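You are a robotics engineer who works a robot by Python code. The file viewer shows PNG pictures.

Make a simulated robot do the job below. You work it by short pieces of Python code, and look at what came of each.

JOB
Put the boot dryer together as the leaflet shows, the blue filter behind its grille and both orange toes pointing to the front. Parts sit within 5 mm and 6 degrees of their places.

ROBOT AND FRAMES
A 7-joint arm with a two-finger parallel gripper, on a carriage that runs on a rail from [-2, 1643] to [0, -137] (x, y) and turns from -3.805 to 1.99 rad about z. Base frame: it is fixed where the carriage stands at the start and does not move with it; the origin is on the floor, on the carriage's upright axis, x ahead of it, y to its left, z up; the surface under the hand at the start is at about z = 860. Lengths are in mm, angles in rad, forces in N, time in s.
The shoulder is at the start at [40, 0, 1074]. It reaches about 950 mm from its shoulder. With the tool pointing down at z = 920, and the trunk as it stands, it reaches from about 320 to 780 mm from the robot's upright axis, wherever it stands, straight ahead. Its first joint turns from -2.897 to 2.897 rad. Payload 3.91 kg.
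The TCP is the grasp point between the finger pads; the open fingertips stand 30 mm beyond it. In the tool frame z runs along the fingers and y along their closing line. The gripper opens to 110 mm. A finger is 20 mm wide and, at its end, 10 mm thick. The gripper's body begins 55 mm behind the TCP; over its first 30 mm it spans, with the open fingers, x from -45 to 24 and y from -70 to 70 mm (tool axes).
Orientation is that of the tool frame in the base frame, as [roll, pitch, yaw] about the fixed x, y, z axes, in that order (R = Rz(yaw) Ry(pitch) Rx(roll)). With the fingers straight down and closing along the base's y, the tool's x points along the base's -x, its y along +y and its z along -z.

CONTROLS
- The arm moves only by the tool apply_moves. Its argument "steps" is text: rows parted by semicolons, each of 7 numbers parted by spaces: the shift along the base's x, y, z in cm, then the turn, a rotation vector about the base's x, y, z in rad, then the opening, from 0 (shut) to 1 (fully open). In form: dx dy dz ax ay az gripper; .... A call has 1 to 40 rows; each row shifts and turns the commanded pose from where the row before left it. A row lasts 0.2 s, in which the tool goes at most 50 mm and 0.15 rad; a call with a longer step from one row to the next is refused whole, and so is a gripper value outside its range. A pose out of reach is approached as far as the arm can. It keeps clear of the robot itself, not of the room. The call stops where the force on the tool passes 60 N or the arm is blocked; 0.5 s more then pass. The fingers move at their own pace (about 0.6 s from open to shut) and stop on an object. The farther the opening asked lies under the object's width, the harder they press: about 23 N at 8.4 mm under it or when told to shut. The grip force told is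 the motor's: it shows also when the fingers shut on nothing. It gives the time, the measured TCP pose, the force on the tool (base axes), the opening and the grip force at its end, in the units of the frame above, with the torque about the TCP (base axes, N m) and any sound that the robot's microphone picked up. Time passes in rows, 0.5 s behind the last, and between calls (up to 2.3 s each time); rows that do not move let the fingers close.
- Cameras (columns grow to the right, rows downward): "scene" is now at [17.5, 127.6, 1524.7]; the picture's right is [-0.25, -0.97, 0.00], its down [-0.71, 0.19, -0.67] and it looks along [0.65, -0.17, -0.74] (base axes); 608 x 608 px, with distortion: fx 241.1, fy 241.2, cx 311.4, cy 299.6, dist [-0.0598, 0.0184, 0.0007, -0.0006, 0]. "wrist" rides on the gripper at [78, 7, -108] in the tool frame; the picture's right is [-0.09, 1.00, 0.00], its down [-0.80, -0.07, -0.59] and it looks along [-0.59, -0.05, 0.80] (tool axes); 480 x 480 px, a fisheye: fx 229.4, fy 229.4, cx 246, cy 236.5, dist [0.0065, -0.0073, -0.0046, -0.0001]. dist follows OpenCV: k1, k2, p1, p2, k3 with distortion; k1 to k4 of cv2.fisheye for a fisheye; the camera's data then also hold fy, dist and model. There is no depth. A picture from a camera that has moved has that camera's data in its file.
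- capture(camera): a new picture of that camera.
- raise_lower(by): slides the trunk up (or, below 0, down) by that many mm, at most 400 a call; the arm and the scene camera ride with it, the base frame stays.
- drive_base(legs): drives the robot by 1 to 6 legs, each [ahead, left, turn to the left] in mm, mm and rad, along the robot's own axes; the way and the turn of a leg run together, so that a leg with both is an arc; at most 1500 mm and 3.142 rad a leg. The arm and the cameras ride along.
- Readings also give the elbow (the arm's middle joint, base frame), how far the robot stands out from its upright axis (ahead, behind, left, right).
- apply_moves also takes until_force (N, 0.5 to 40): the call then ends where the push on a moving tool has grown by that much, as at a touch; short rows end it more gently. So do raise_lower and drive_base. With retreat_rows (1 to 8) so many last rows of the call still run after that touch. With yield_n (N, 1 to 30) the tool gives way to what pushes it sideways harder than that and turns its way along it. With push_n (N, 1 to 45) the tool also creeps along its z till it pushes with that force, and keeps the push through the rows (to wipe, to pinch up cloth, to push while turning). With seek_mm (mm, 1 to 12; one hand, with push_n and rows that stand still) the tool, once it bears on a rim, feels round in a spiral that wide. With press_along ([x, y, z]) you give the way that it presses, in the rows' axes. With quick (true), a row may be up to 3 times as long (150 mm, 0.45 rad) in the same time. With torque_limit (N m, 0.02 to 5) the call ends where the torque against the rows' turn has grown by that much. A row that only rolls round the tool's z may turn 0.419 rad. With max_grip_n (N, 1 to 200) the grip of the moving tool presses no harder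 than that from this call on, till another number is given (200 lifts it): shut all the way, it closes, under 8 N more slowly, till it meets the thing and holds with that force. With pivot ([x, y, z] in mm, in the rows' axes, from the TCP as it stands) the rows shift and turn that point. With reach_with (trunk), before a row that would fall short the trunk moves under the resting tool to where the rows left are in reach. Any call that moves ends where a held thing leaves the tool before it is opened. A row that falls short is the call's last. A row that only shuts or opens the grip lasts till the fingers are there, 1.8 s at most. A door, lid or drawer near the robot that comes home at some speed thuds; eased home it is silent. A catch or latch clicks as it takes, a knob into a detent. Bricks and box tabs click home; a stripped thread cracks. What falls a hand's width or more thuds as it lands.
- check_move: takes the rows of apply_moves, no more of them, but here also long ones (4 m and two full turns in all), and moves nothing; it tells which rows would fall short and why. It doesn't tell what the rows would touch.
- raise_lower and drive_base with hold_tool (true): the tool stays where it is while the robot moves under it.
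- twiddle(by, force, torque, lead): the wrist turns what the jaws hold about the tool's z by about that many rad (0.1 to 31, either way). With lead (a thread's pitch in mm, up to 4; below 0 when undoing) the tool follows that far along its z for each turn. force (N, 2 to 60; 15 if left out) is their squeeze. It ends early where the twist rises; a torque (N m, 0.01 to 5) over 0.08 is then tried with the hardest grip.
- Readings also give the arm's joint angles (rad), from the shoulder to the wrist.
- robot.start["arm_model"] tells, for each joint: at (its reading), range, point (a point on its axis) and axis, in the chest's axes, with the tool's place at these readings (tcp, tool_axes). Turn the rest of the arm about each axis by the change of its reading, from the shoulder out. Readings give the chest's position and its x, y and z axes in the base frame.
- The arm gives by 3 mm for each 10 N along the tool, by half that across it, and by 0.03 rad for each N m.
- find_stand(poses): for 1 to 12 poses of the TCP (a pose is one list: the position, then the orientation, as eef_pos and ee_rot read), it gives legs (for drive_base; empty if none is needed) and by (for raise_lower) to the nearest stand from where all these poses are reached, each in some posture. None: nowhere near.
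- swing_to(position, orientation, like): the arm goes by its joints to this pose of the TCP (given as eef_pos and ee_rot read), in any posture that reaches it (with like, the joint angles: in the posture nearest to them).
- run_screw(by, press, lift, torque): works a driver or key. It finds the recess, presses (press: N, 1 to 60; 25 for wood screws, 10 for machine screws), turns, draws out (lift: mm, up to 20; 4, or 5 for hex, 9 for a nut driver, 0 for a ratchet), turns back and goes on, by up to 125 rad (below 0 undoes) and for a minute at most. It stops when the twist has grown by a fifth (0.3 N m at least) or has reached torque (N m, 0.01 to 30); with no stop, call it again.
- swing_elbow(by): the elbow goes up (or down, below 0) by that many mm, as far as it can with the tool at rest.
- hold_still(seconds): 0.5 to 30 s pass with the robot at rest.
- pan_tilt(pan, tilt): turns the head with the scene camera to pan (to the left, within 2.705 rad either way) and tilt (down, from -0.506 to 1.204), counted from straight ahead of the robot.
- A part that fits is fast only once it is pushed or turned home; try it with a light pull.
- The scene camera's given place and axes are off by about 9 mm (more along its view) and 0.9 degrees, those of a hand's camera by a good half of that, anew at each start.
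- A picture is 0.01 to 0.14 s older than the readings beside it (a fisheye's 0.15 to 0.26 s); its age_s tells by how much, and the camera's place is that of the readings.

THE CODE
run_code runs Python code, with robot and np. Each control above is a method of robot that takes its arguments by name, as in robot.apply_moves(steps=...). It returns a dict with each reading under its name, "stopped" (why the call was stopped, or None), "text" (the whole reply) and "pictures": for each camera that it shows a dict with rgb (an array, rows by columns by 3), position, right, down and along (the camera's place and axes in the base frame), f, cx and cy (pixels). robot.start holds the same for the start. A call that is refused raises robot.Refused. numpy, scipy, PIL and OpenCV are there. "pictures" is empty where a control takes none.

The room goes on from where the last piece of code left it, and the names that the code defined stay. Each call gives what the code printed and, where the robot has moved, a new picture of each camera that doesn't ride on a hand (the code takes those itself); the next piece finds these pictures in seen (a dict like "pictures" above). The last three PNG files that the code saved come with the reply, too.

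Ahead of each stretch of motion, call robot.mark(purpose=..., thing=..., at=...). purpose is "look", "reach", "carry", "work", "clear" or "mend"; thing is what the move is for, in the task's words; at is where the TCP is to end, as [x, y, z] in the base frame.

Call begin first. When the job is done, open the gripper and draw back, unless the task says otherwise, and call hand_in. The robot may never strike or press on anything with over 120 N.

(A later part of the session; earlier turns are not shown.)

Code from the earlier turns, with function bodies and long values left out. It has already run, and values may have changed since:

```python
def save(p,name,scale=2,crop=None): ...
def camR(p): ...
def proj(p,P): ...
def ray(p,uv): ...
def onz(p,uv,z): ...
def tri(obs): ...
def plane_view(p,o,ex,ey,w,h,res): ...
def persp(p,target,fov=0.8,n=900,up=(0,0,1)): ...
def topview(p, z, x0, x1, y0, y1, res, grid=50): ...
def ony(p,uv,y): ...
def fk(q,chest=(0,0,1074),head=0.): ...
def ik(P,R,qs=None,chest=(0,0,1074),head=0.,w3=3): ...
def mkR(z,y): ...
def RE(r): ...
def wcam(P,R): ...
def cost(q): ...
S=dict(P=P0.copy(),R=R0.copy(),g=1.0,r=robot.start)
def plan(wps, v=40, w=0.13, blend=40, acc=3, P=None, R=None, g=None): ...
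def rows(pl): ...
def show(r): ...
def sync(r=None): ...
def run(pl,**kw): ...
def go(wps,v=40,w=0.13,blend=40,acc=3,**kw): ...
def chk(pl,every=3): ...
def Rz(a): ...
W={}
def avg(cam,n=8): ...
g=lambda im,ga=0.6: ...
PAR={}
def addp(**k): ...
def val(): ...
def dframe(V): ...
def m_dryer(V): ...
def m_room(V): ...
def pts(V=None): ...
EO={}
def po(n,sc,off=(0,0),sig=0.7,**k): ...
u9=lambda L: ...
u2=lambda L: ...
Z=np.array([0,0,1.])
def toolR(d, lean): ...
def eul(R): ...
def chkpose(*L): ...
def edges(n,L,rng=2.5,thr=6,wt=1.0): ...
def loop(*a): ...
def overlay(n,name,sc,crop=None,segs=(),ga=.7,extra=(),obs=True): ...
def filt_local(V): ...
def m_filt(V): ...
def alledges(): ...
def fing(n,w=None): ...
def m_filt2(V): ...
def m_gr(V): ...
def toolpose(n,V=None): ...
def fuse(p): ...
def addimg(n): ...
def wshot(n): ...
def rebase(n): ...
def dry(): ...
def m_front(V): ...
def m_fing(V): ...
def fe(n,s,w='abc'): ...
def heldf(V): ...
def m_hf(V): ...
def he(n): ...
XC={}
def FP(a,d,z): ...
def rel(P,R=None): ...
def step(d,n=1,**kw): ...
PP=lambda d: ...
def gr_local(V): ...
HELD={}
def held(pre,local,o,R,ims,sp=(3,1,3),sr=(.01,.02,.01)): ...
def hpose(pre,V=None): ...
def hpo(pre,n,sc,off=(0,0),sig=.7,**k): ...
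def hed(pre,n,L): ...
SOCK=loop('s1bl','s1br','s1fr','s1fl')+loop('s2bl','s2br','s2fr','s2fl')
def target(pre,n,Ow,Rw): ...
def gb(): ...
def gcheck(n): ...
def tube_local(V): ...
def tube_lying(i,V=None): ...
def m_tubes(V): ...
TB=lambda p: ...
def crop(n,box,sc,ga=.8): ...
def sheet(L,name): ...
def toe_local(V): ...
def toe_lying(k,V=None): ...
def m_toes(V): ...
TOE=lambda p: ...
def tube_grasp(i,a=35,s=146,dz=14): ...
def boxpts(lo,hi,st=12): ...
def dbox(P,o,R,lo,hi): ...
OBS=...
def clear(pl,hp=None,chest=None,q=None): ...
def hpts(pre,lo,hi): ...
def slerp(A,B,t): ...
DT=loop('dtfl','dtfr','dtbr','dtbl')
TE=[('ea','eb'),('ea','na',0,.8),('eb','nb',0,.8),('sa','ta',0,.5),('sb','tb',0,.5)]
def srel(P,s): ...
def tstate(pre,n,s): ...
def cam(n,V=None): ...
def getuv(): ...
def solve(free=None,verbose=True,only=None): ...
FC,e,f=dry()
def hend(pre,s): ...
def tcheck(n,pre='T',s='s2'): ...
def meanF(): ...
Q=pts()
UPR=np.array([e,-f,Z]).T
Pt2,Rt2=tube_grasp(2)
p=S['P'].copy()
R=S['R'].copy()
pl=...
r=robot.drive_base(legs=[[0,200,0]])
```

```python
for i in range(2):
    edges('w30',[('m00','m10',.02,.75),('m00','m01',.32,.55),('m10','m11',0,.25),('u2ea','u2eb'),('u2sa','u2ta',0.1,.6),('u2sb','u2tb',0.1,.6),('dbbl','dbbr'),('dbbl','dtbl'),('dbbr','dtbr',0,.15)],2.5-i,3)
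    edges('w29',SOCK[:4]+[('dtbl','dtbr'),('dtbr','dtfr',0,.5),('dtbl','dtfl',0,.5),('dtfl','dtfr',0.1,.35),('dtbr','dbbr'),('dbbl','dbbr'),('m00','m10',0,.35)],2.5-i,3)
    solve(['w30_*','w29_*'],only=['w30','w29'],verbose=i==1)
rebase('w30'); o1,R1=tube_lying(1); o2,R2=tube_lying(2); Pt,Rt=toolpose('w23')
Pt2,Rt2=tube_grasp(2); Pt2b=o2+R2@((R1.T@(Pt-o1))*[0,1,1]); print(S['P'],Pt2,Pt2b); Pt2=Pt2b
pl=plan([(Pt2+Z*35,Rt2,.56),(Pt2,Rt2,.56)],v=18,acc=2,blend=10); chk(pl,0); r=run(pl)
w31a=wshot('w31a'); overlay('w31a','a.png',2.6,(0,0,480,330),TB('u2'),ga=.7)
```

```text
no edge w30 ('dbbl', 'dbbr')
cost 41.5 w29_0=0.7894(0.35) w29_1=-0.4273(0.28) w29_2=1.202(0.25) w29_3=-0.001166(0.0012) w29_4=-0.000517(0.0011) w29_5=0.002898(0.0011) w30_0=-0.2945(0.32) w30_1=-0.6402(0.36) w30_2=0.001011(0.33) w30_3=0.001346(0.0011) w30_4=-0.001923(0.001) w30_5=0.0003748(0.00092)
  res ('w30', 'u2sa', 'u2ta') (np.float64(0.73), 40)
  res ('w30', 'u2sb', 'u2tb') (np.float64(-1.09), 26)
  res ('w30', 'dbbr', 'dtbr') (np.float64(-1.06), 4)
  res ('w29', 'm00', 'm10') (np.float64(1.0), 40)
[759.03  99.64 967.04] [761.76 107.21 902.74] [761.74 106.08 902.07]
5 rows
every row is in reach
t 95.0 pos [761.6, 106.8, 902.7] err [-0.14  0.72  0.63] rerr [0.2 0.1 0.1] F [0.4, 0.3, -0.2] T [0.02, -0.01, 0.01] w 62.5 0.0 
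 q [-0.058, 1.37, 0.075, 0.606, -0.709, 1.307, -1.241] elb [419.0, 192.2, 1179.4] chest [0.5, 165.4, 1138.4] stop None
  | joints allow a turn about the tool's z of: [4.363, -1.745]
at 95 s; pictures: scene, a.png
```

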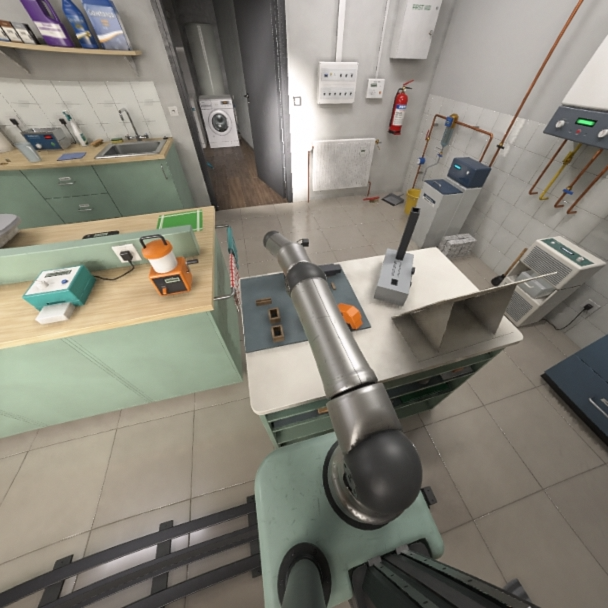

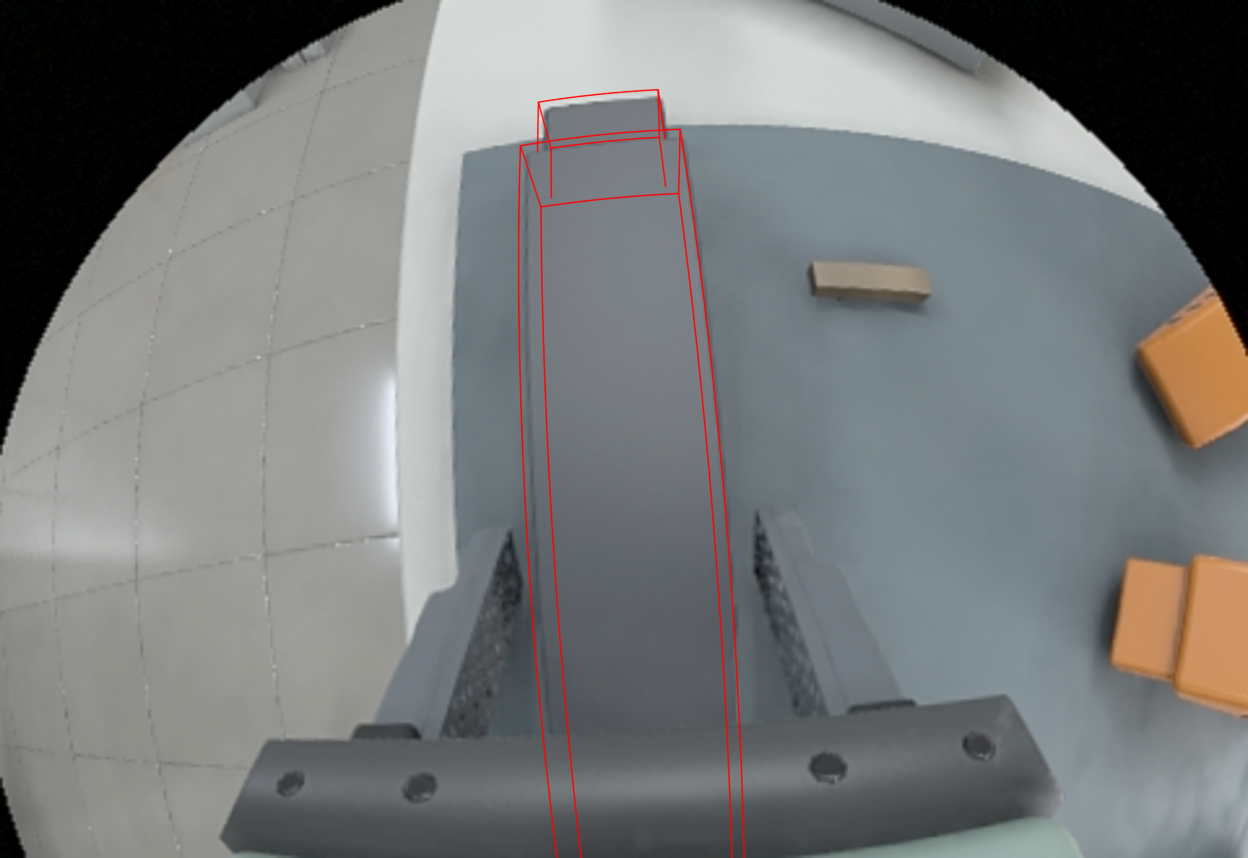

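```python
r=robot.apply_moves(steps='0 0 0 0 0 0 0'); S['g']=0; show(r)
w31=wshot('w31'); OBS.pop('tube2')
for n in ('w27',):
    HELD['T']['ims'].remove(n)
    for k in [k for k in EO if k[0]==n]: EO.pop(k)
def xc_ins(V,Q):
    R=Rz(V['da']); out=[]
    for n in ('w25','w26'):
        c=np.mean([Q['T'+n+'e'+k] for k in 'abcd'],0); d=R.T@(c-Q['s2']); out+=[d[0]/.4,(d[1]+.4)/.25]
    out.append((np.mean([Q['Tw25s'+k][2] for k in 'abcd'])-Q['s2'][2]-.3)/.4); return np.array(out)
XC['ins']=xc_ins
for n in ('w25','w26'): edges(n,hed('T',n,[('sa','sb'),('sa','ta',0,.5),('sb','tb',0,.5)])+[('dtfl','dtfr',.65,.9)],2)
for k in [('w30','u2sa','u2ta'),('w30','u2sb','u2tb'),('w30','dbbr','dtbr'),('w29','m00','m10')]: EO.pop(k,None)
solve(verbose='wtumdT')
o,R=hpose('T'); held('U',tube_local,o,R,['w31'],sp=(1.5,1.5,1.5),sr=(.008,.004,.008))
FC,e,f=dry(); Q=pts(); UPR=np.array([e,-f,Z]).T
Pn,Rn=target('U',None,Q['s1']+Z*12,UPR); print(Pn)
pl=plan([(Pt2+[-5,0,70],Rt2),([660,-20,1085],slerp(Rt2,Rn,.5)),(Pn+Z*45,Rn),(Pn,Rn)],blend=50,acc=4,w=.11,v=35); chk(pl); clear(pl,hpts('U',[-22,-16,0],[22,16,244]))
```

```text
t 95.9 pos [761.6, 106.9, 902.7] err [-0.14  0.82  0.63] rerr [ 0.1  0.1 -0.1] F [0.1, -0.3, 0.1] T [-0.05, -0.02, 0.03] w 43.6 23.0 
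 q [-0.058, 1.37, 0.075, 0.606, -0.709, 1.309, -1.243] elb [419.4, 191.6, 1178.6] chest [0.4, 165.4, 1138.4] stop None
  | mean force: [0.06, -0.08, -0.28]
  | joints allow a turn about the tool's z of: [4.363, -1.745]
cost 340.5 wc0=0.4797(0.16) wc1=-2.441(0.36) wc2=0.2122(0.44) wc3=-0.005249(0.0019) wc4=0.009625(0.0024) wc5=-4.002e-05(0.00076) tz=862.7(0.4) mt=4.166(0.38) dx=655.3(0.24) dy=-256.7(0.23) da=-0.6204(0.001) dL=259(0.31) dW=119(0.18) dH=71.76(0.17) mx0=456.4(0.53) mx1=817.5(0.31) my0=-66.62(0.38) my1=384.4(0.43) ma=-0.01303(0.0011) uA=43.39(0.12) uB=30.87(0.39) uL=219.4(0.57) ua=35.25(0.18) ub=22.88(0.74) ul=23.23(0.47) uz=892.4(0.51) uia=36.6(1.5) uib=24.8(1.5) u1x=683.2(0.37) u1y=197.7(0.45) u1a=-0.01467(0.0018) u2x=762.8(0.37) u2y=196.6(0.46) u2a=-0.01321(0.002) Tp0=119.2(0.41) Tr0=0.001101(0.0032) Tp1=-0.4013(0.17) Tr1=0.00223(0.0015) Tp2=94.61(0.48) Tr2=-0.00264(0.0025) wf=-0.001868(0.0016) wk=0.0002394(0.0009) wx=0.3911(0.57) wy=-0.1726(0.48)
  res ('w2', 'dtfl') [-2.4  1. ]
  res ('w9', 'm00') [1.2 2. ]
  res ('w11', 'lobl') [-0.7 -2. ]
  res ('s2', 'Bv3L') [ 1.9 -1.8]
  res ('w3', 'm11', 'm10') (np.float64(-0.49), 40)
  res ('w1', 'm00', 'm10') (np.float64(0.66), 35)
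  res ('s2', 'm00', 'm01') (np.float64(-0.91), 40)
  res ('s4', 'm00', 'm01') (np.float64(-0.74), 40)
  res ('w5', 'm11', 'm10') (np.float64(-0.88), 11)
  res ('w13', 'm01', 'm11') (np.float64(-0.47), 38)
  res ('w13', 'm11', 'm10') (np.float64(-0.53), 32)
  res ('w16', 'dtfl', 'dtfr') (np.float64(-0.38), 40)
  res ('w22', 'm00', 'm01') (np.float64(0.61), 40)
  res ('w26', 'Tw26sa', 'Tw26sb') (np.float64(0.57), 40)
  res ('w26', 'dtfl', 'dtfr') (np.float64(1.37), 35)
[ 580.9  -215.13 1098.3 ]
21 rows
every row is in reach
0 [761.74 106.08 902.07] [-0.08  1.37  0.    0.61 -0.64  1.29 -1.26] 0.0 [ 418.95  195.88 1178.48]
3 [757.3  105.   953.69] [-0.08  1.25  0.    0.71 -0.63  1.31 -1.27] 0.0 [ 411.79  194.48 1222.44]
6 [ 721.61   60.29 1013.08] [ 0.06  0.96  0.    1.05 -0.38  1.11 -1.34] 0.0 [ 373.24  146.93 1324.7 ]
9 [ 683.69   10.87 1057.35] [ 0.23  0.79  0.    1.22 -0.03  1.01 -1.55] 0.0 [ 328.32   98.15 1380.07]
12 [ 648.41  -48.86 1093.45] [ 0.43  0.72  0.    1.28  0.34  1.07 -1.81] 0.0 [ 292.38   48.75 1400.55]
15 [ 617.35 -125.2  1116.43] [ 0.65  0.77  0.    1.19  0.64  1.27 -1.98] 0.0 [ 272.36  -10.81 1385.31]
18 [ 586.35 -201.69 1139.05] [ 0.84  0.9   0.    1.    0.88  1.54 -1.98] 0.0 [ 255.97  -72.42 1345.26]
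21 [ 580.9  -215.13 1098.3 ] [ 0.86  0.97  0.    1.    0.92  1.53 -2.03] 0.0 [ 258.29  -89.14 1321.57]
('fing', 'table') [(0, 6), (1, 15), (2, 32), (3, 58)]
('body', 'table') [(0, 56)]
('held', 'table') [(0, 11), (1, 19), (2, 37)]
('held', 'dryer') [(10, 55), (11, 46), (12, 38), (13, 30), (14, 26), (15, 29), (16, 35), (17, 42), (18, 51), (19, 38), (20, 20), (21, 12)]
end q [ 0.86  0.97  0.    1.    0.92  1.53 -2.03] 1.4374160217488223e-05
at 96 s; pictures: scene
```

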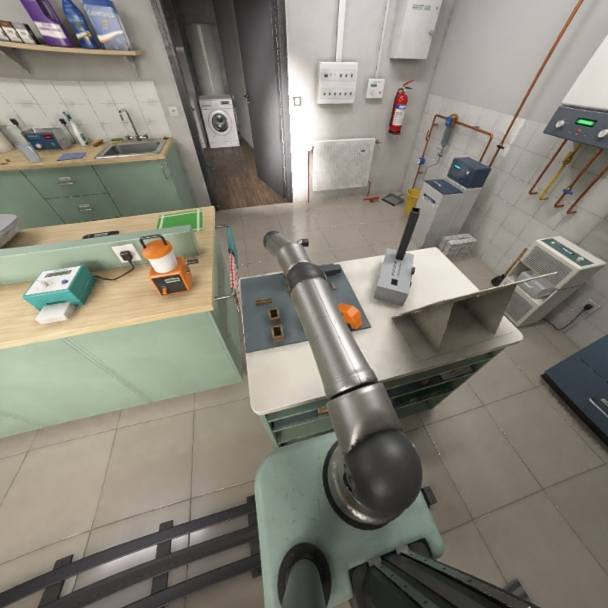

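```python
robot.mark(purpose='carry',thing='second tube',at=(Pn-Z*35).tolist())
r=run(pl)
w32=wshot('w32'); W['w32']['rgb']=avg('wrist',10)['rgb']; HELD['U']['ims'].append('w32')
for i in range(2):
    edges('w32',hed('U','w32',TE+[('sa','sb')])+[('s1fl','s1fr'),('dtbl','dtfl',0,.8),('dtbl','dtbr',.35,.75)],3-i*1.5,4)
    solve(['w32_*','U*'],only=['w32'],verbose=i==1)
tstate('U','w32','s1')
overlay('w32','a.png',2.6,(0,0,480,330),TB('Uw32')+SOCK+DT+loop('m00','m01','m11','m10'),ga=.7)
overlay('w32','b.png',10,(170,0,300,90),SOCK,ga=.6)
```

```text
t 100.5 pos [580.7, -214.7, 1097.5] err [-0.2   0.43 -0.8 ] rerr [-0.1 -0.1 -0. ] F [1.1, 0.1, -0.9] T [-0.02, -0.02, -0.01] w 43.6 23.0 
 q [1.168, 1.065, 0.686, 1.002, 0.374, 1.354, -1.803] elb [198.9, -144.6, 1295.0] chest [0.5, 165.4, 1138.4] stop None
  | joints allow a turn about the tool's z of: [5.061, -1.745]
cost 9.9 Up0=120(0.17) Ur0=-0.00345(0.0056) Up1=0.6765(0.12) Ur1=0.0007471(0.0034) Up2=95.19(0.56) Ur2=0.006184(0.0041) w32_0=-0.497(0.35) w32_1=0.7766(0.54) w32_2=0.572(0.44) w32_3=-0.001283(0.0013) w32_4=0.0001969(0.0014) w32_5=-0.0009664(0.0013)
end (along,out,up) [-1.66 -0.87 11.66] rot e,f,z [ 0.01 -0.33  0.06] pose corr [0.01 0.61 1.48]
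at 101 s; pictures: scene, a.png, b.png
```

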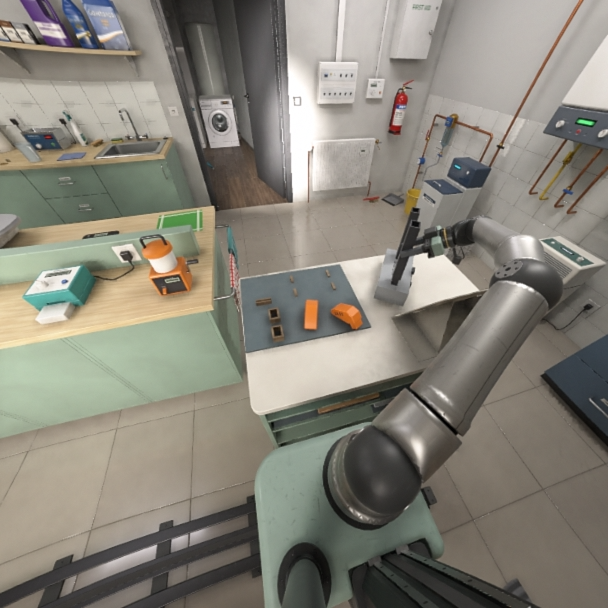

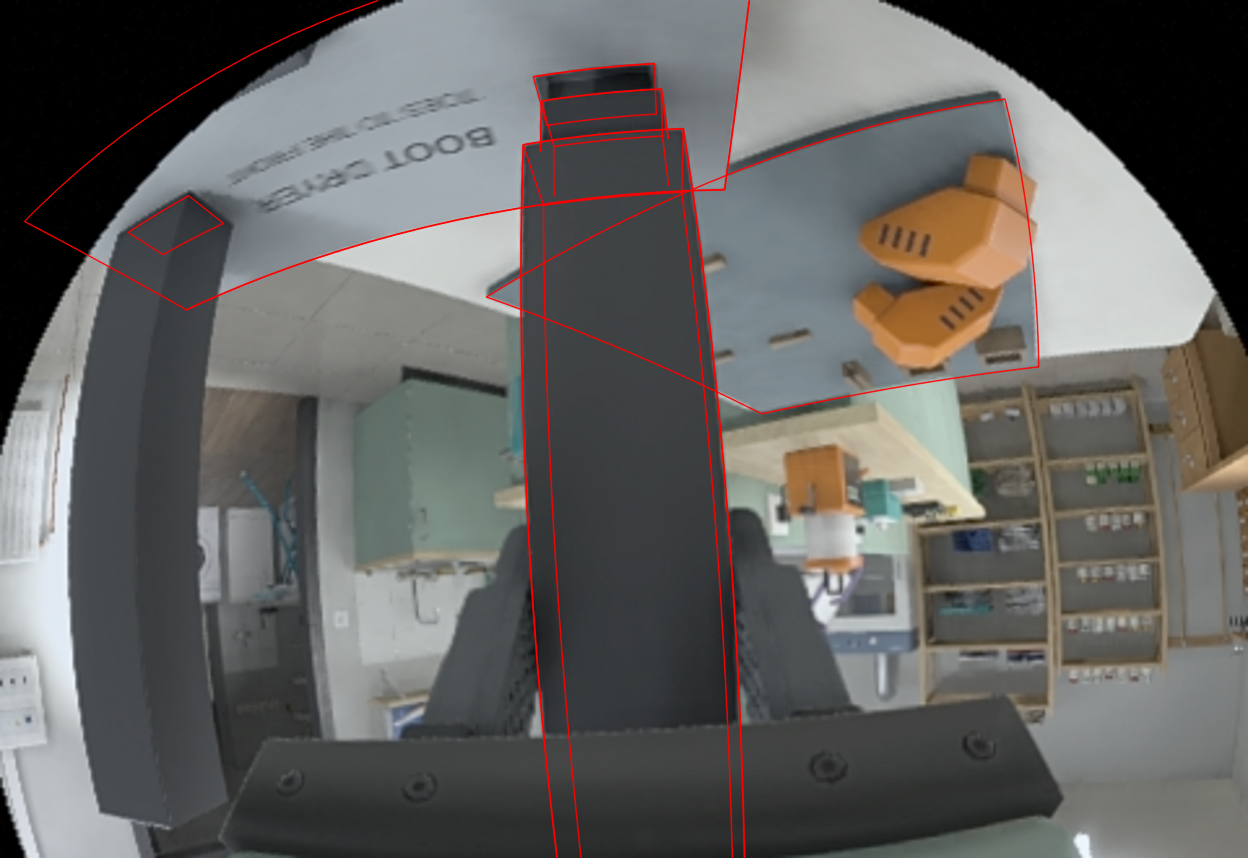

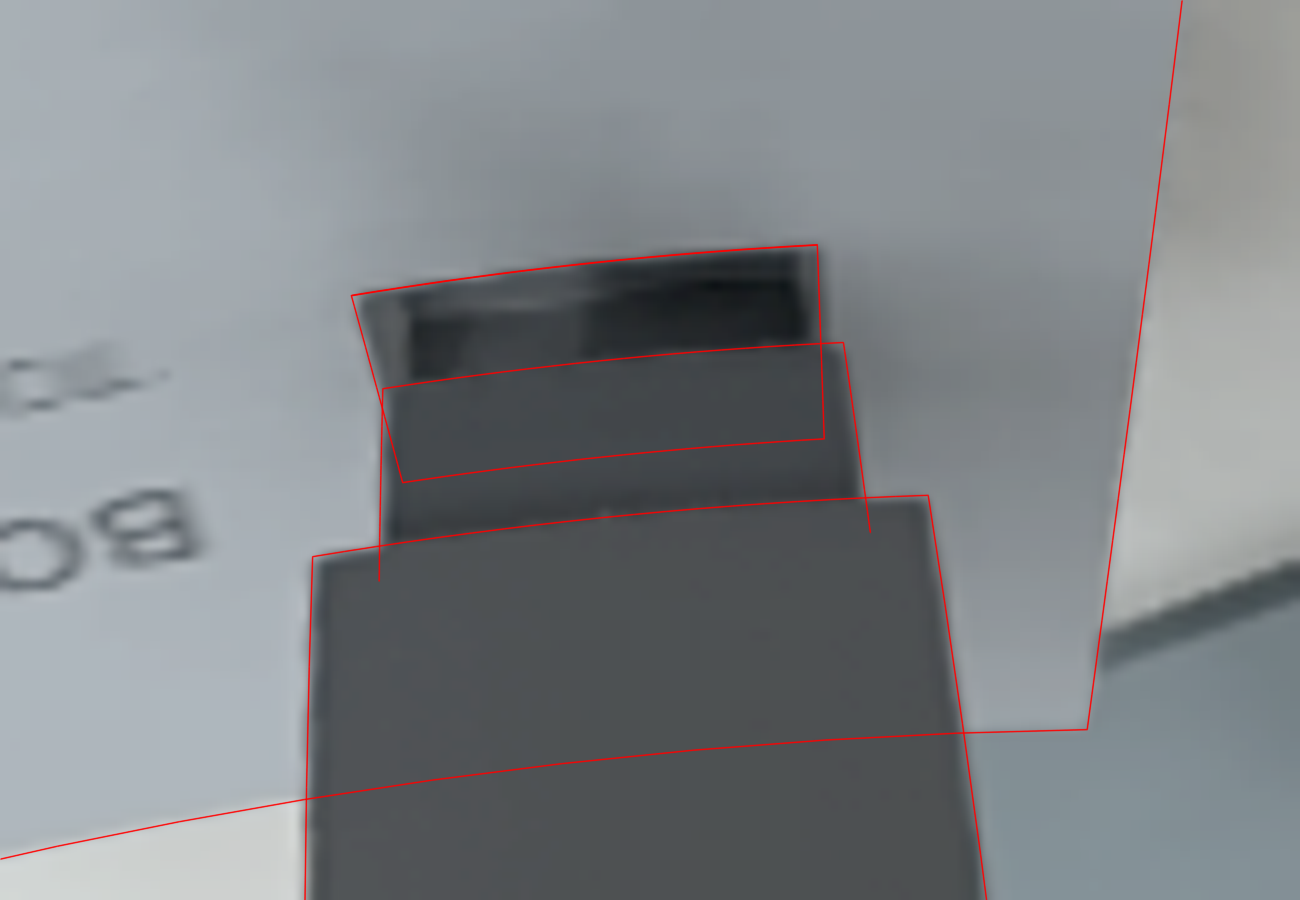

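```python
def rowedge(n,c0,c1,r0,r1):
    g=W[n]['rgb'][r0:r1,c0:c1].astype(float).mean(2).mean(1); d=np.abs(np.diff(g)); k=d.argmax(); i=np.arange(max(k-2,0),k+3); return r0+.5+(d[i]*i).sum()/d[i].sum()
for n in ('w23a','w23','w31a','w31'): print(n,rowedge(n,225,240,25,45))
for n,pre in (('w24','T'),('w32','U')):
    Q=pts(); print(n,proj(cam(n),(Q[pre+n+'ea']+Q[pre+n+'eb'])/2))
tstate('T','w24','s2'); tstate('T','w25','s2')
sheet([crop(n,(190,20,275,90),4) for n in ('w23','w31a','w31','w32')],'a.png')
```

```text
w23a 36.66585257548846
w23 36.125760436333124
w31a 38.34621435594887
w31 35.1918442005595
w24 [[229.31  36.39]]
w32 [[230.68  35.47]]
end (along,out,up) [-0.28  3.73 13.02] rot e,f,z [-0.06 -0.06 -0.12] pose corr [-0.55 -1.3   0.53]
end (along,out,up) [ -0.18   0.2  -22.68] rot e,f,z [ 0.44  0.04 -0.08] pose corr [-0.91  1.16 -0.86]
0
340
680
1020
at 101 s; pictures: a.png
```

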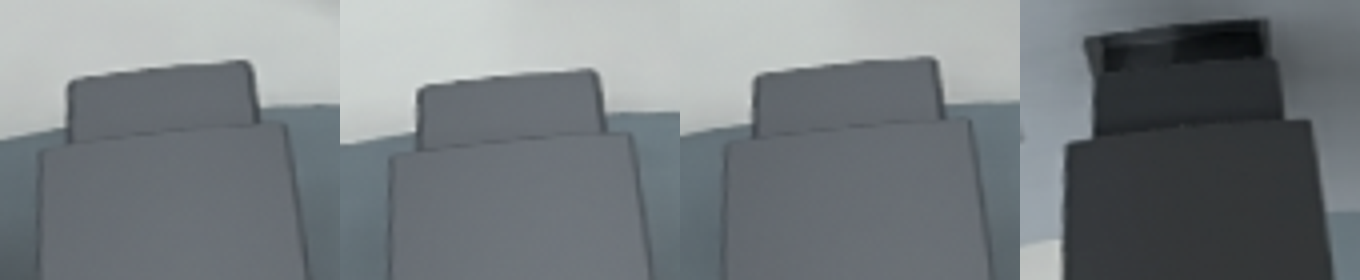

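```python
old=W['w32']['rgb']; p=avg('wrist',10); print(np.abs(p['rgb'].astype(int)-old).max(),p['age_s'],p['position'],W['w32']['pos0'])
W['w32']['rgb']=p['rgb']
for i in range(2):
    edges('w32',hed('U','w32',TE+[('sa','sb')])+[('s1fl','s1fr'),('dtbl','dtfl',0,.8),('dtbl','dtbr',.35,.75)],3-i*1.5,4)
    solve(['w32_*','U*'],only=['w32'],verbose=i==1)
tstate('U','w32','s1')
overlay('w32','b.png',10,(170,0,300,90),SOCK,ga=.6)
```

```text
3 0.199 [ 496.5 -318.3 1096.8] [ 496.5 -318.3 1096.8]
cost 9.6 Up0=120(0.16) Ur0=-0.003415(0.0056) Up1=0.6792(0.12) Ur1=0.0008253(0.0034) Up2=95.17(0.56) Ur2=0.006204(0.0041) w32_0=-0.494(0.35) w32_1=0.7836(0.54) w32_2=0.5724(0.44) w32_3=-0.00129(0.0013) w32_4=0.0001904(0.0014) w32_5=-0.000979(0.0013)
end (along,out,up) [-1.66 -0.85 11.67] rot e,f,z [ 0.01 -0.33  0.05] pose corr [0.01 0.61 1.48]
at 101 s; pictures: b.png
```

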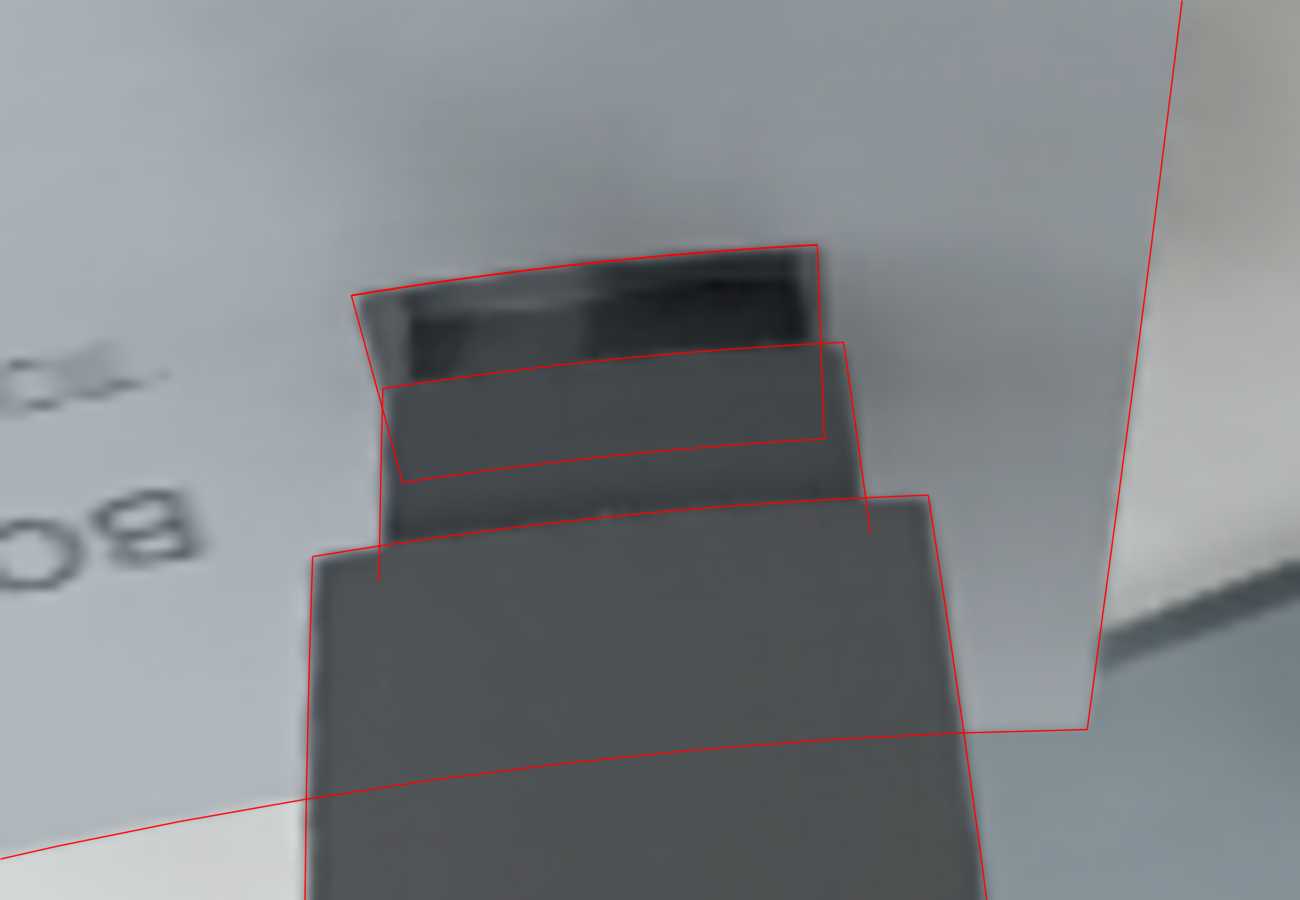

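```python
_rows=rows
SETTLE=[2]
def run(pl,settle=2,**kw):
    rs=rows(pl)+["0 0 0 0 0 0 %.4f"%pl[2][-1]]*settle
    for i in range(0,len(rs),40):
        r=robot.apply_moves(steps=';'.join(rs[i:i+40]),**kw)
        if r['stopped']: break
    S.update(P=pl[0][-1].copy(),R=pl[1][-1].as_matrix(),g=float(pl[2][-1])); show(r)
    if r['stopped']: sync(r)
    return r
p=S['P']+f*.6+e*1.25
r=go([(p-Z*6,),(p-Z*40,)],v=3.5,acc=2,blend=2,until_force=9); hend('U','s1')
tcheck('w33','U','s1')
```

```text
t 103.7 pos [581.6, -215.5, 1065.3] err [0.03 0.85 7.  ] rerr [0.1 0.1 0.2] F [-0.9, -1.0, 0.6] T [0.04, 0.1, 0.01] w 43.6 23.1 
 q [1.162, 1.108, 0.677, 1.011, 0.365, 1.321, -1.836] elb [202.4, -150.7, 1283.4] chest [0.4, 165.4, 1138.3] stop stopped in row 14: the force on the tool changed by as much as was asked; the commanded pose now lies on the row's line, as far along as the tool got
  | joints allow a turn about the tool's z of: [5.061, -1.571]
  | stopped in row 14: the force on the tool changed by as much as was asked; the commanded pose now lies on the row's line, as far along as the tool got
end [ -0.66  -0.2  -22.01] F e,f,z [-0.15  1.34  0.6 ] T [-0.03 -0.1   0.01]
end (along,out,up) [ -0.31  -0.24 -22.58] rot e,f,z [-0.06 -0.6   0.08] pose corr [ 0.55 -0.13 -0.57]
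at 104 s; pictures: scene, b.png
```

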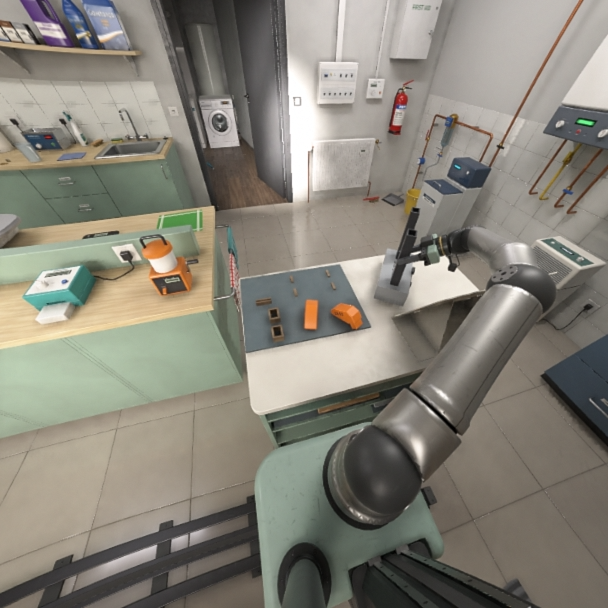

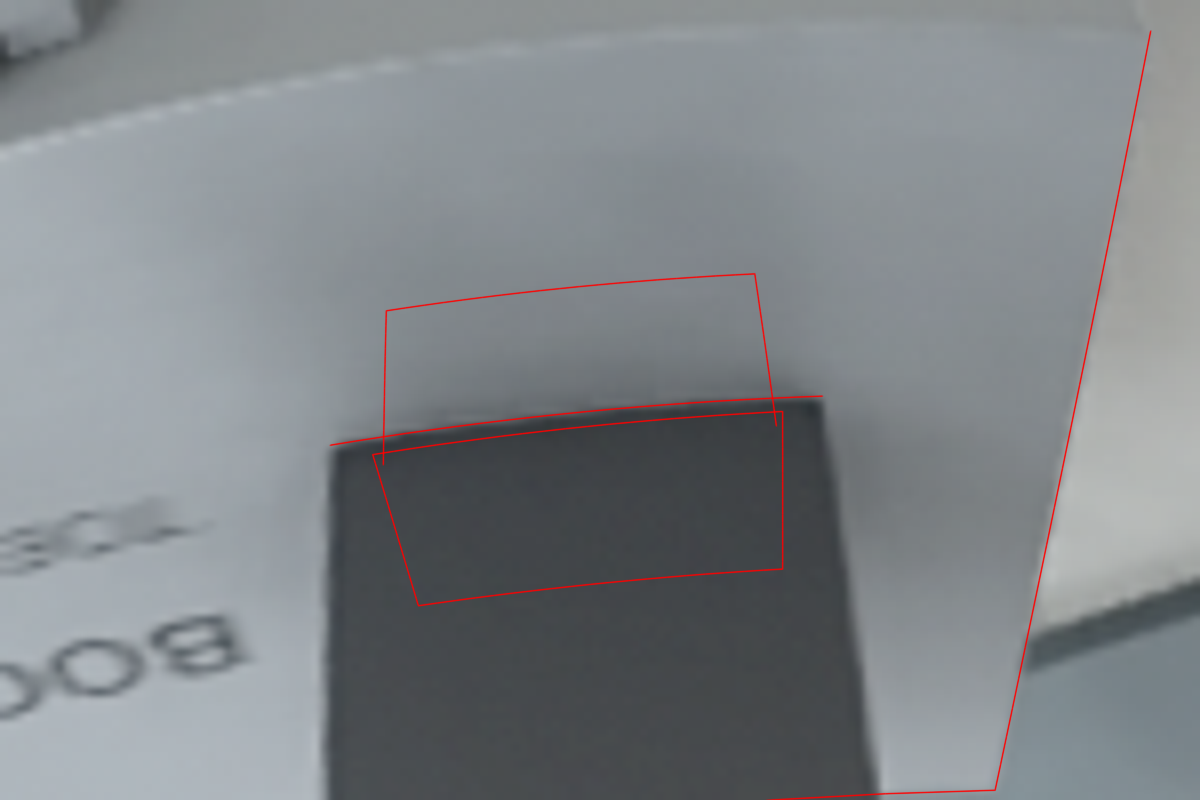

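```python
sheet([crop('w32',(322,52,405,147),10,1.0),crop('w24',(390,80,470,152),8,1.0)],'a.png')
sheet([crop('w23',(340,210,472,305),9,1.0)],'b.png')
overlay('w32','c.png',10,(322,52,405,147),TOE('A')+TOE('B'),ga=1,obs=False)
```

```text
0
830
0
at 104 s; pictures: a.png, b.png, c.png
```

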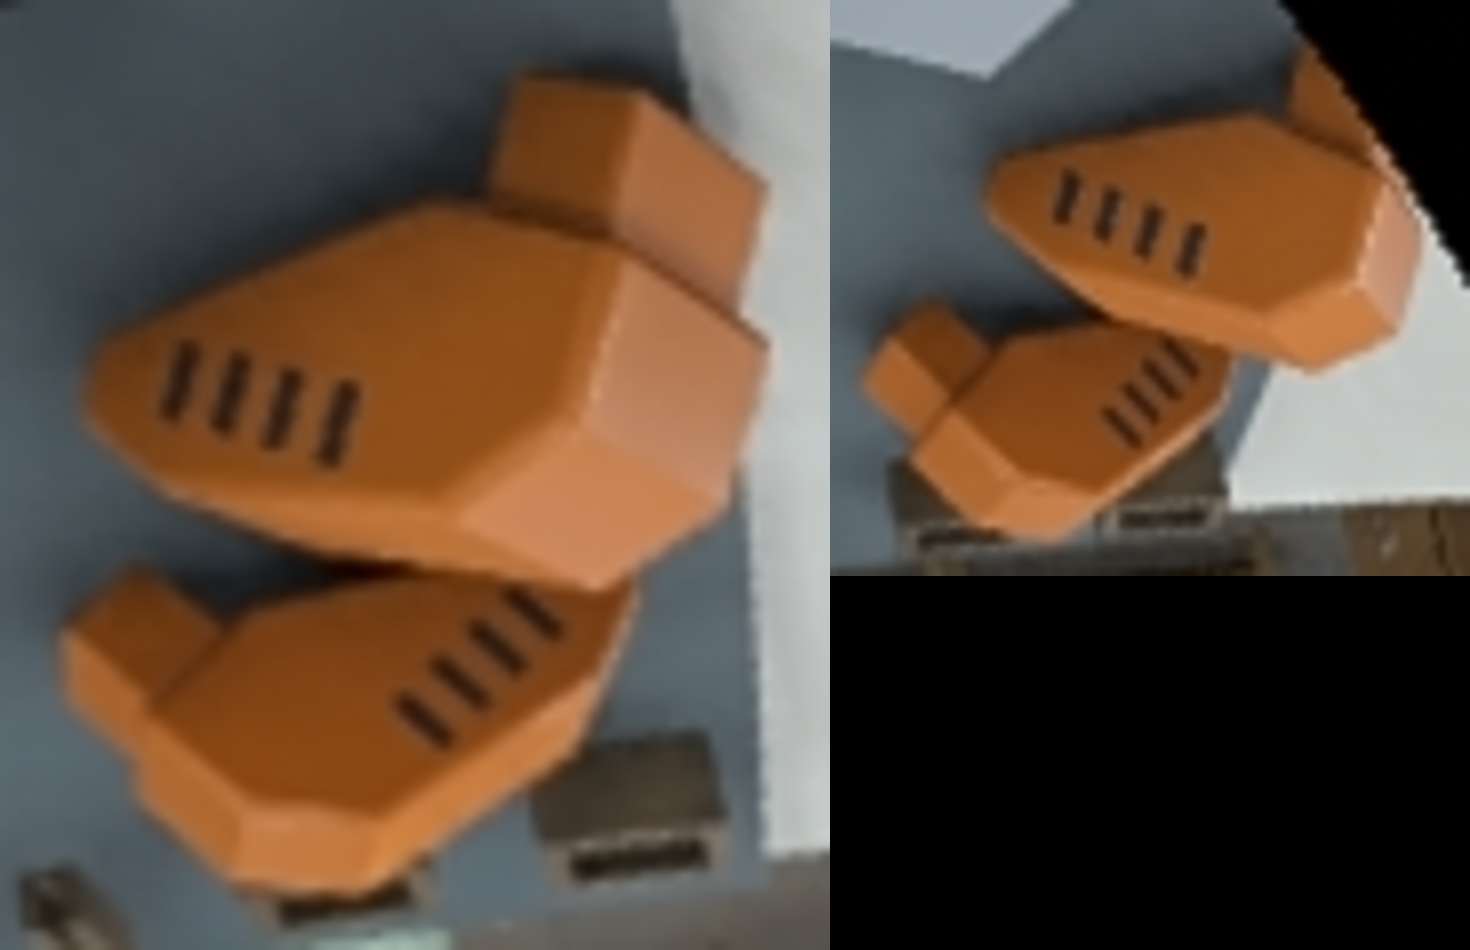

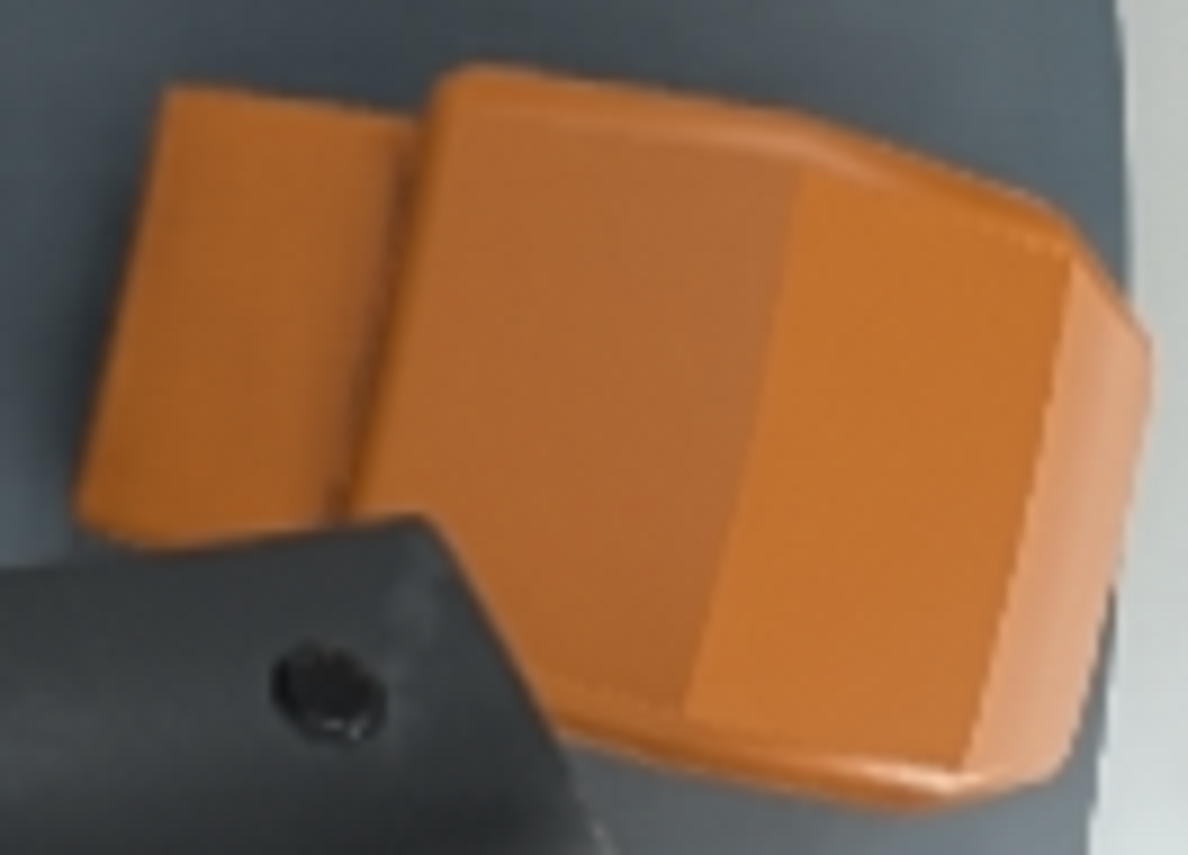

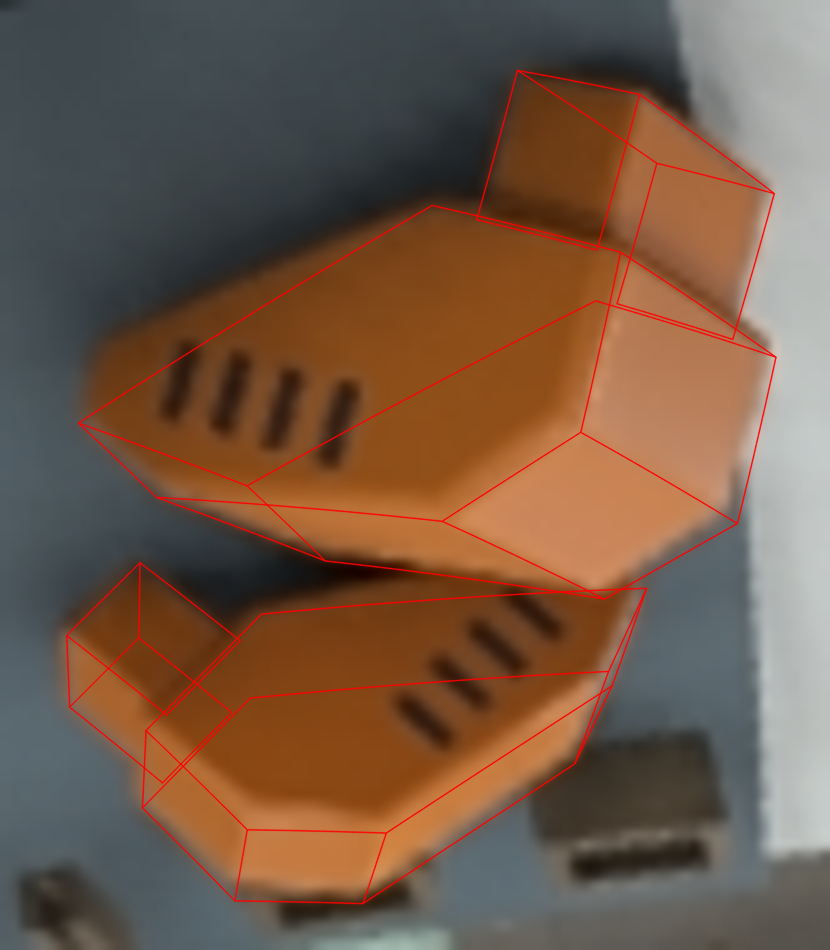

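```python
addp(o6x=(78,10),o6z=(62,10),oc=(38,2)); PAR['oW'][1:]=[44,1.5]
def toe_local(V):
    L={}
    for s,c in (('L',1),('R',-1)):
        L['pb'+s]=np.array([-V['ob']/2,c*V['oa']/2,0]); L['pf'+s]=np.array([V['ob']/2,c*V['oa']/2,0])
        L['qb'+s]=L['pb'+s]+[0,0,V['ol']]; L['qf'+s]=L['pf'+s]+[0,0,V['ol']]
        for i in range(7): L['v%d'%i+s]=np.array([V['o%dx'%i],c*V['oW']/2,V.get('o%dz'%i,V['ol'])])
    return L
po('w32',10,(322,52),BpfR=(513,72),BpbR=(640,92),BpbL=(768,187),Bv5R=(428,200),Bv6R=(100,343),Bv4R=(82,410),Bv3R=(165,495),Bv0R=(620,248),Bv0L=(768,350),ApfL=(135,564),ApbL=(63,630),ApbR=(68,705),Av5L=(245,605))
po('w24',8,(390,80),ApfL=(100,299),ApbL=(60,340),ApbR=(33,385),Av5L=(175,338),Bv5R=(420,112),Bv6R=(172,160),Bv4R=(153,200))
po('w23',9,(340,210),sig=.5,ApbL=(167,88),ApbR=(75,520))
solve(['o*'],verbose=False)
for i in range(2):
    edges('w32',[('BpfR','BqfR',0,.8),('BpbR','BqbR',0,.8),('BpbL','BqbL',0,.8),('BpfR','BpbR'),('BpbR','BpbL'),('ApfL','AqfL',0,.8),('ApbL','AqbL',0,.8),('ApfL','ApbL'),('Bv1R','Bv1L',.1,.9),('Bv2R','Bv2L',.1,.9)],1.5,4)
    edges('w23',[('ApbL','ApbR'),('ApbL','AqbL',0,.8),('Av1L','Av1R',.1,.9),('Av2L','Av2R',.1,.9),('Av3L','Av3R',.1,.9)],1.8,4)
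    edges('w7',[('ApbL','ApbR'),('ApbL','AqbL',0,.8),('Av1L','Av1R',.1,.9),('Av2L','Av2R',.1,.8)],1.5,4)
    edges('w0',[('BpbL','BpbR'),('BpbL','BqbL',0,.8),('BpbR','BqbR',0,.8),('Bv1R','Bv1L',.1,.9),('Bv2R','Bv2L',.1,.9),('Av4L','Av4R',.1,.9)],1.5,4)
    solve(['o*'],verbose=i==1,only=['w32','w23','w7','w0','w24','w12','s2'])
Q=pts(); print(Q['Bv6R'],Q['BpfR'])
def toe_tool(b,heel=True,gx=10,ztip=30):
    # tool pose in the toe's frame; b: wrist leaning toward the nose
    b=np.radians(b); R=toolR([-1,0,0],b) if heel else toolR([1,0,0],-b)
    tip=np.array([gx-18*np.sin(b),0,ztip+10*abs(np.sin(b))]); return tip-30*R[:,2],R
TOP={s:Q[s]+Z*val()['uL'] for s in ('s1','s2')}; UT=np.array([f,e,Z]).T; print(np.linalg.det(UT),TOP)
for b in (10,15,20,25):
    p,R=toe_tool(b); o,Ro=toe_lying('B')
    print(b,'pick',o+Ro@p,ik(o+Ro@p,Ro@R,[0,.8,0,1.2,-.5,1.8,-.5],S['r']['chest position'],w3=1),chkpose((o+Ro@p+Z*100,Ro@R),(o+Ro@p,Ro@R))[:60])
    print('   place',ik(TOP['s2']+Z*8+UT@p,UT@R,[.3,.8,0,.6,0,1.5,1.9],(0,-137,1140)))
```

```text
cost 143.2 oW=41.04(0.45) oa=35.46(0.29) ob=22.91(0.31) ol=25.7(0.37) o0x=-17.64(0.65) o1x=-20.54(0.73) o1z=53.14(0.26) o2x=-2.421(0.96) o2z=73.77(0.15) o3x=57.44(1.2) o3z=86.19(0.85) o4x=82.25(0.97) o4z=76.87(1.4) o5x=18.15(0.81) oAx=589.2(0.36) oAy=124.5(0.18) oAa=2.829(0.0041) oBx=471.5(0.32) oBy=-7.221(0.28) oBa=0.5287(0.0058) op=0.7114(0.013) o6x=80.68(1.5) o6z=63.8(1.5) oc=38(2)
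  res ('w0', 'Bv3L') [-1.8 -0.2]
  res ('s2', 'Bv3L') [ 2.1 -1.7]
  res ('s2', 'm00', 'm01') (np.float64(-0.91), 40)
  res ('w23', 'ApbL', 'AqbL') (np.float64(-0.45), 26)
  res ('w0', 'BpbL', 'BqbL') (np.float64(-0.93), 9)
[563.11  22.52 869.98] [480.46 -22.53 866.85]
1.0 {'s1': array([ 586.4 , -207.4 , 1153.88]), 's2': array([ 724.34, -305.96, 1153.88])}
10 pick [506.47  13.2  912.86] (array([ 0.12,  1.05, -0.  ,  1.4 , -0.49,  1.48, -0.4 ]), np.float64(0.00023817131104862514)) every row is in reach
   place (array([0.31, 1.08, 0.  , 0.2 , 0.17, 1.8 , 1.93]), np.float64(1.0769193580816752))
15 pick [507.3   13.69 912.41] (array([ 0.1 ,  1.1 , -0.  ,  1.34, -0.51,  1.57, -0.4 ]), np.float64(0.00015230490651792106)) every row is in reach
   place (array([0.33, 0.97, 0.  , 0.43, 0.25, 1.66, 1.89]), np.float64(0.0010224970783555326))
20 pick [507.98  14.08 911.79] (array([ 0.09,  1.15, -0.01,  1.29, -0.53,  1.66, -0.4 ]), np.float64(9.41029363759713e-05)) every row is in reach
   place (array([0.36, 0.91, 0.  , 0.56, 0.33, 1.58, 1.85]), np.float64(0.000318926392663831))
25 pick [508.5   14.39 911.01] (array([ 0.08,  1.2 , -0.01,  1.23, -0.56,  1.75, -0.4 ]), np.float64(0.00012089855913021711)) every row is in reach
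   place (array([0.38, 0.88, 0.  , 0.65, 0.42, 1.51, 1.81]), np.float64(0.00023756174401915522))
at 104 s; pictures: scene
```

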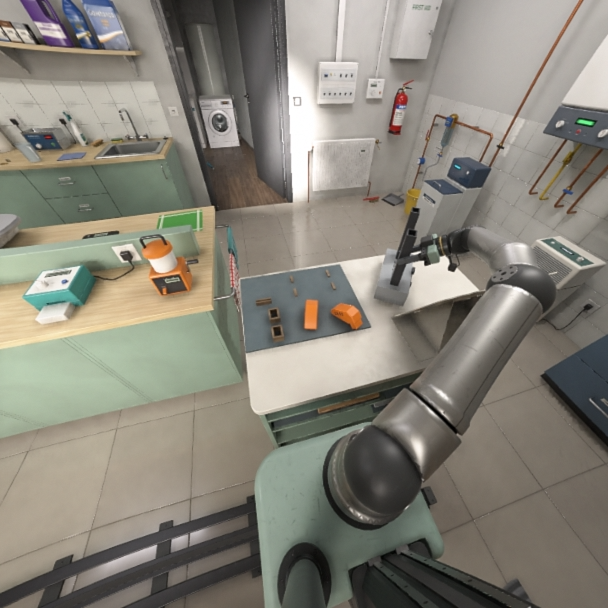

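```python
from scipy.spatial import cKDTree
def toe_cloud():
    V=val(); L=toe_local(V); poly=[L['v%dL'%i] for i in (0,1,2,3,4,6,5)]; X=[]
    for i in range(7):
        for y in np.linspace(-22,22,9):
            a=np.linspace(poly[i],poly[(i+1)%7],12); a[:,1]=y; X.append(a)
    return np.r_[np.concatenate(X),boxpts([-12,-18,0],[12,18,26],6)]
TC=toe_cloud(); oA,RA=toe_lying('A'); oB,RB=toe_lying('B'); tA=cKDTree(oA+TC@RA.T); tB=cKDTree(oB+TC@RB.T)
BODY=boxpts([-45,-70,-125],[30,70,-55],4)
for b in (12,15,18,22):
    p,R=toe_tool(b); P=oB+RB@p; Rw=RB@R; X=P+BODY@Rw.T; d=tA.query(X)[0]; print(b,d.min(),BODY[d.argmin()],X[:,2].min())
for b in (-40,-30,-20,-10,0):
    p,R=toe_tool(b,False); P=oA+RA@p; Rw=RA@R; X=P+BODY@Rw.T; print('A',b,p,P,tA.query(X)[0].min(),tB.query(X)[0].min(),ik(TOP['s1']+Z*20+UT@p,UT@R,[.3,.8,0,.6,0,1.5,-1],S['r']['chest position']))
sheet([crop('s4',(260,215,310,275),10,1.0),crop('s0',(280,195,360,275),8,1.0)],'a.png')
```

```text
12 0.694842254173888 [-40.83  70.   -83.82] 910.1608969055391
15 0.16671314266567594 [-45.    62.   -96.18] 906.1566315848867
18 0.19442232794263023 [-28.33  66.   -83.82] 902.1095258144545
22 0.5657297971194426 [-24.17  62.   -87.94] 896.6659300107821
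A -40 [ 2.29  0.   59.41] [558.95 134.26 917.84] 40.975956675661344 61.840965125534595 (array([ 0.4 ,  0.88, -0.  ,  0.69, -0.68,  1.71, -1.41]), np.float64(0.0004342261983208222))
A -30 [ 4.    0.   60.98] [556.74 134.97 917.91] 40.71163567503918 59.432251400971325 (array([ 0.45,  0.86, -0.  ,  0.66, -0.52,  1.7 , -1.45]), np.float64(0.00041508555203467675))
A -20 [ 5.9   0.   61.61] [554.98 135.54 917.15] 40.72884956112664 57.09441824804896 (array([ 0.5 ,  0.85, -0.  ,  0.64, -0.35,  1.69, -1.49]), np.float64(0.00038827341935061404))
A -10 [ 7.92  0.   61.28] [553.73 135.94 915.58] 39.74267484614133 54.96663955538632 (array([ 0.56,  0.84, -0.  ,  0.64, -0.17,  1.68, -1.53]), np.float64(0.00035307365417268783))
A 0 [10.  0. 60.] [553.02 136.17 913.25] 31.748329807245415 53.1065259611612 (array([ 0.61,  0.83,  0.  ,  0.64, -0.  ,  1.67, -1.56]), np.float64(0.00033262279539272025))
0
500
at 104 s; pictures: a.png
```

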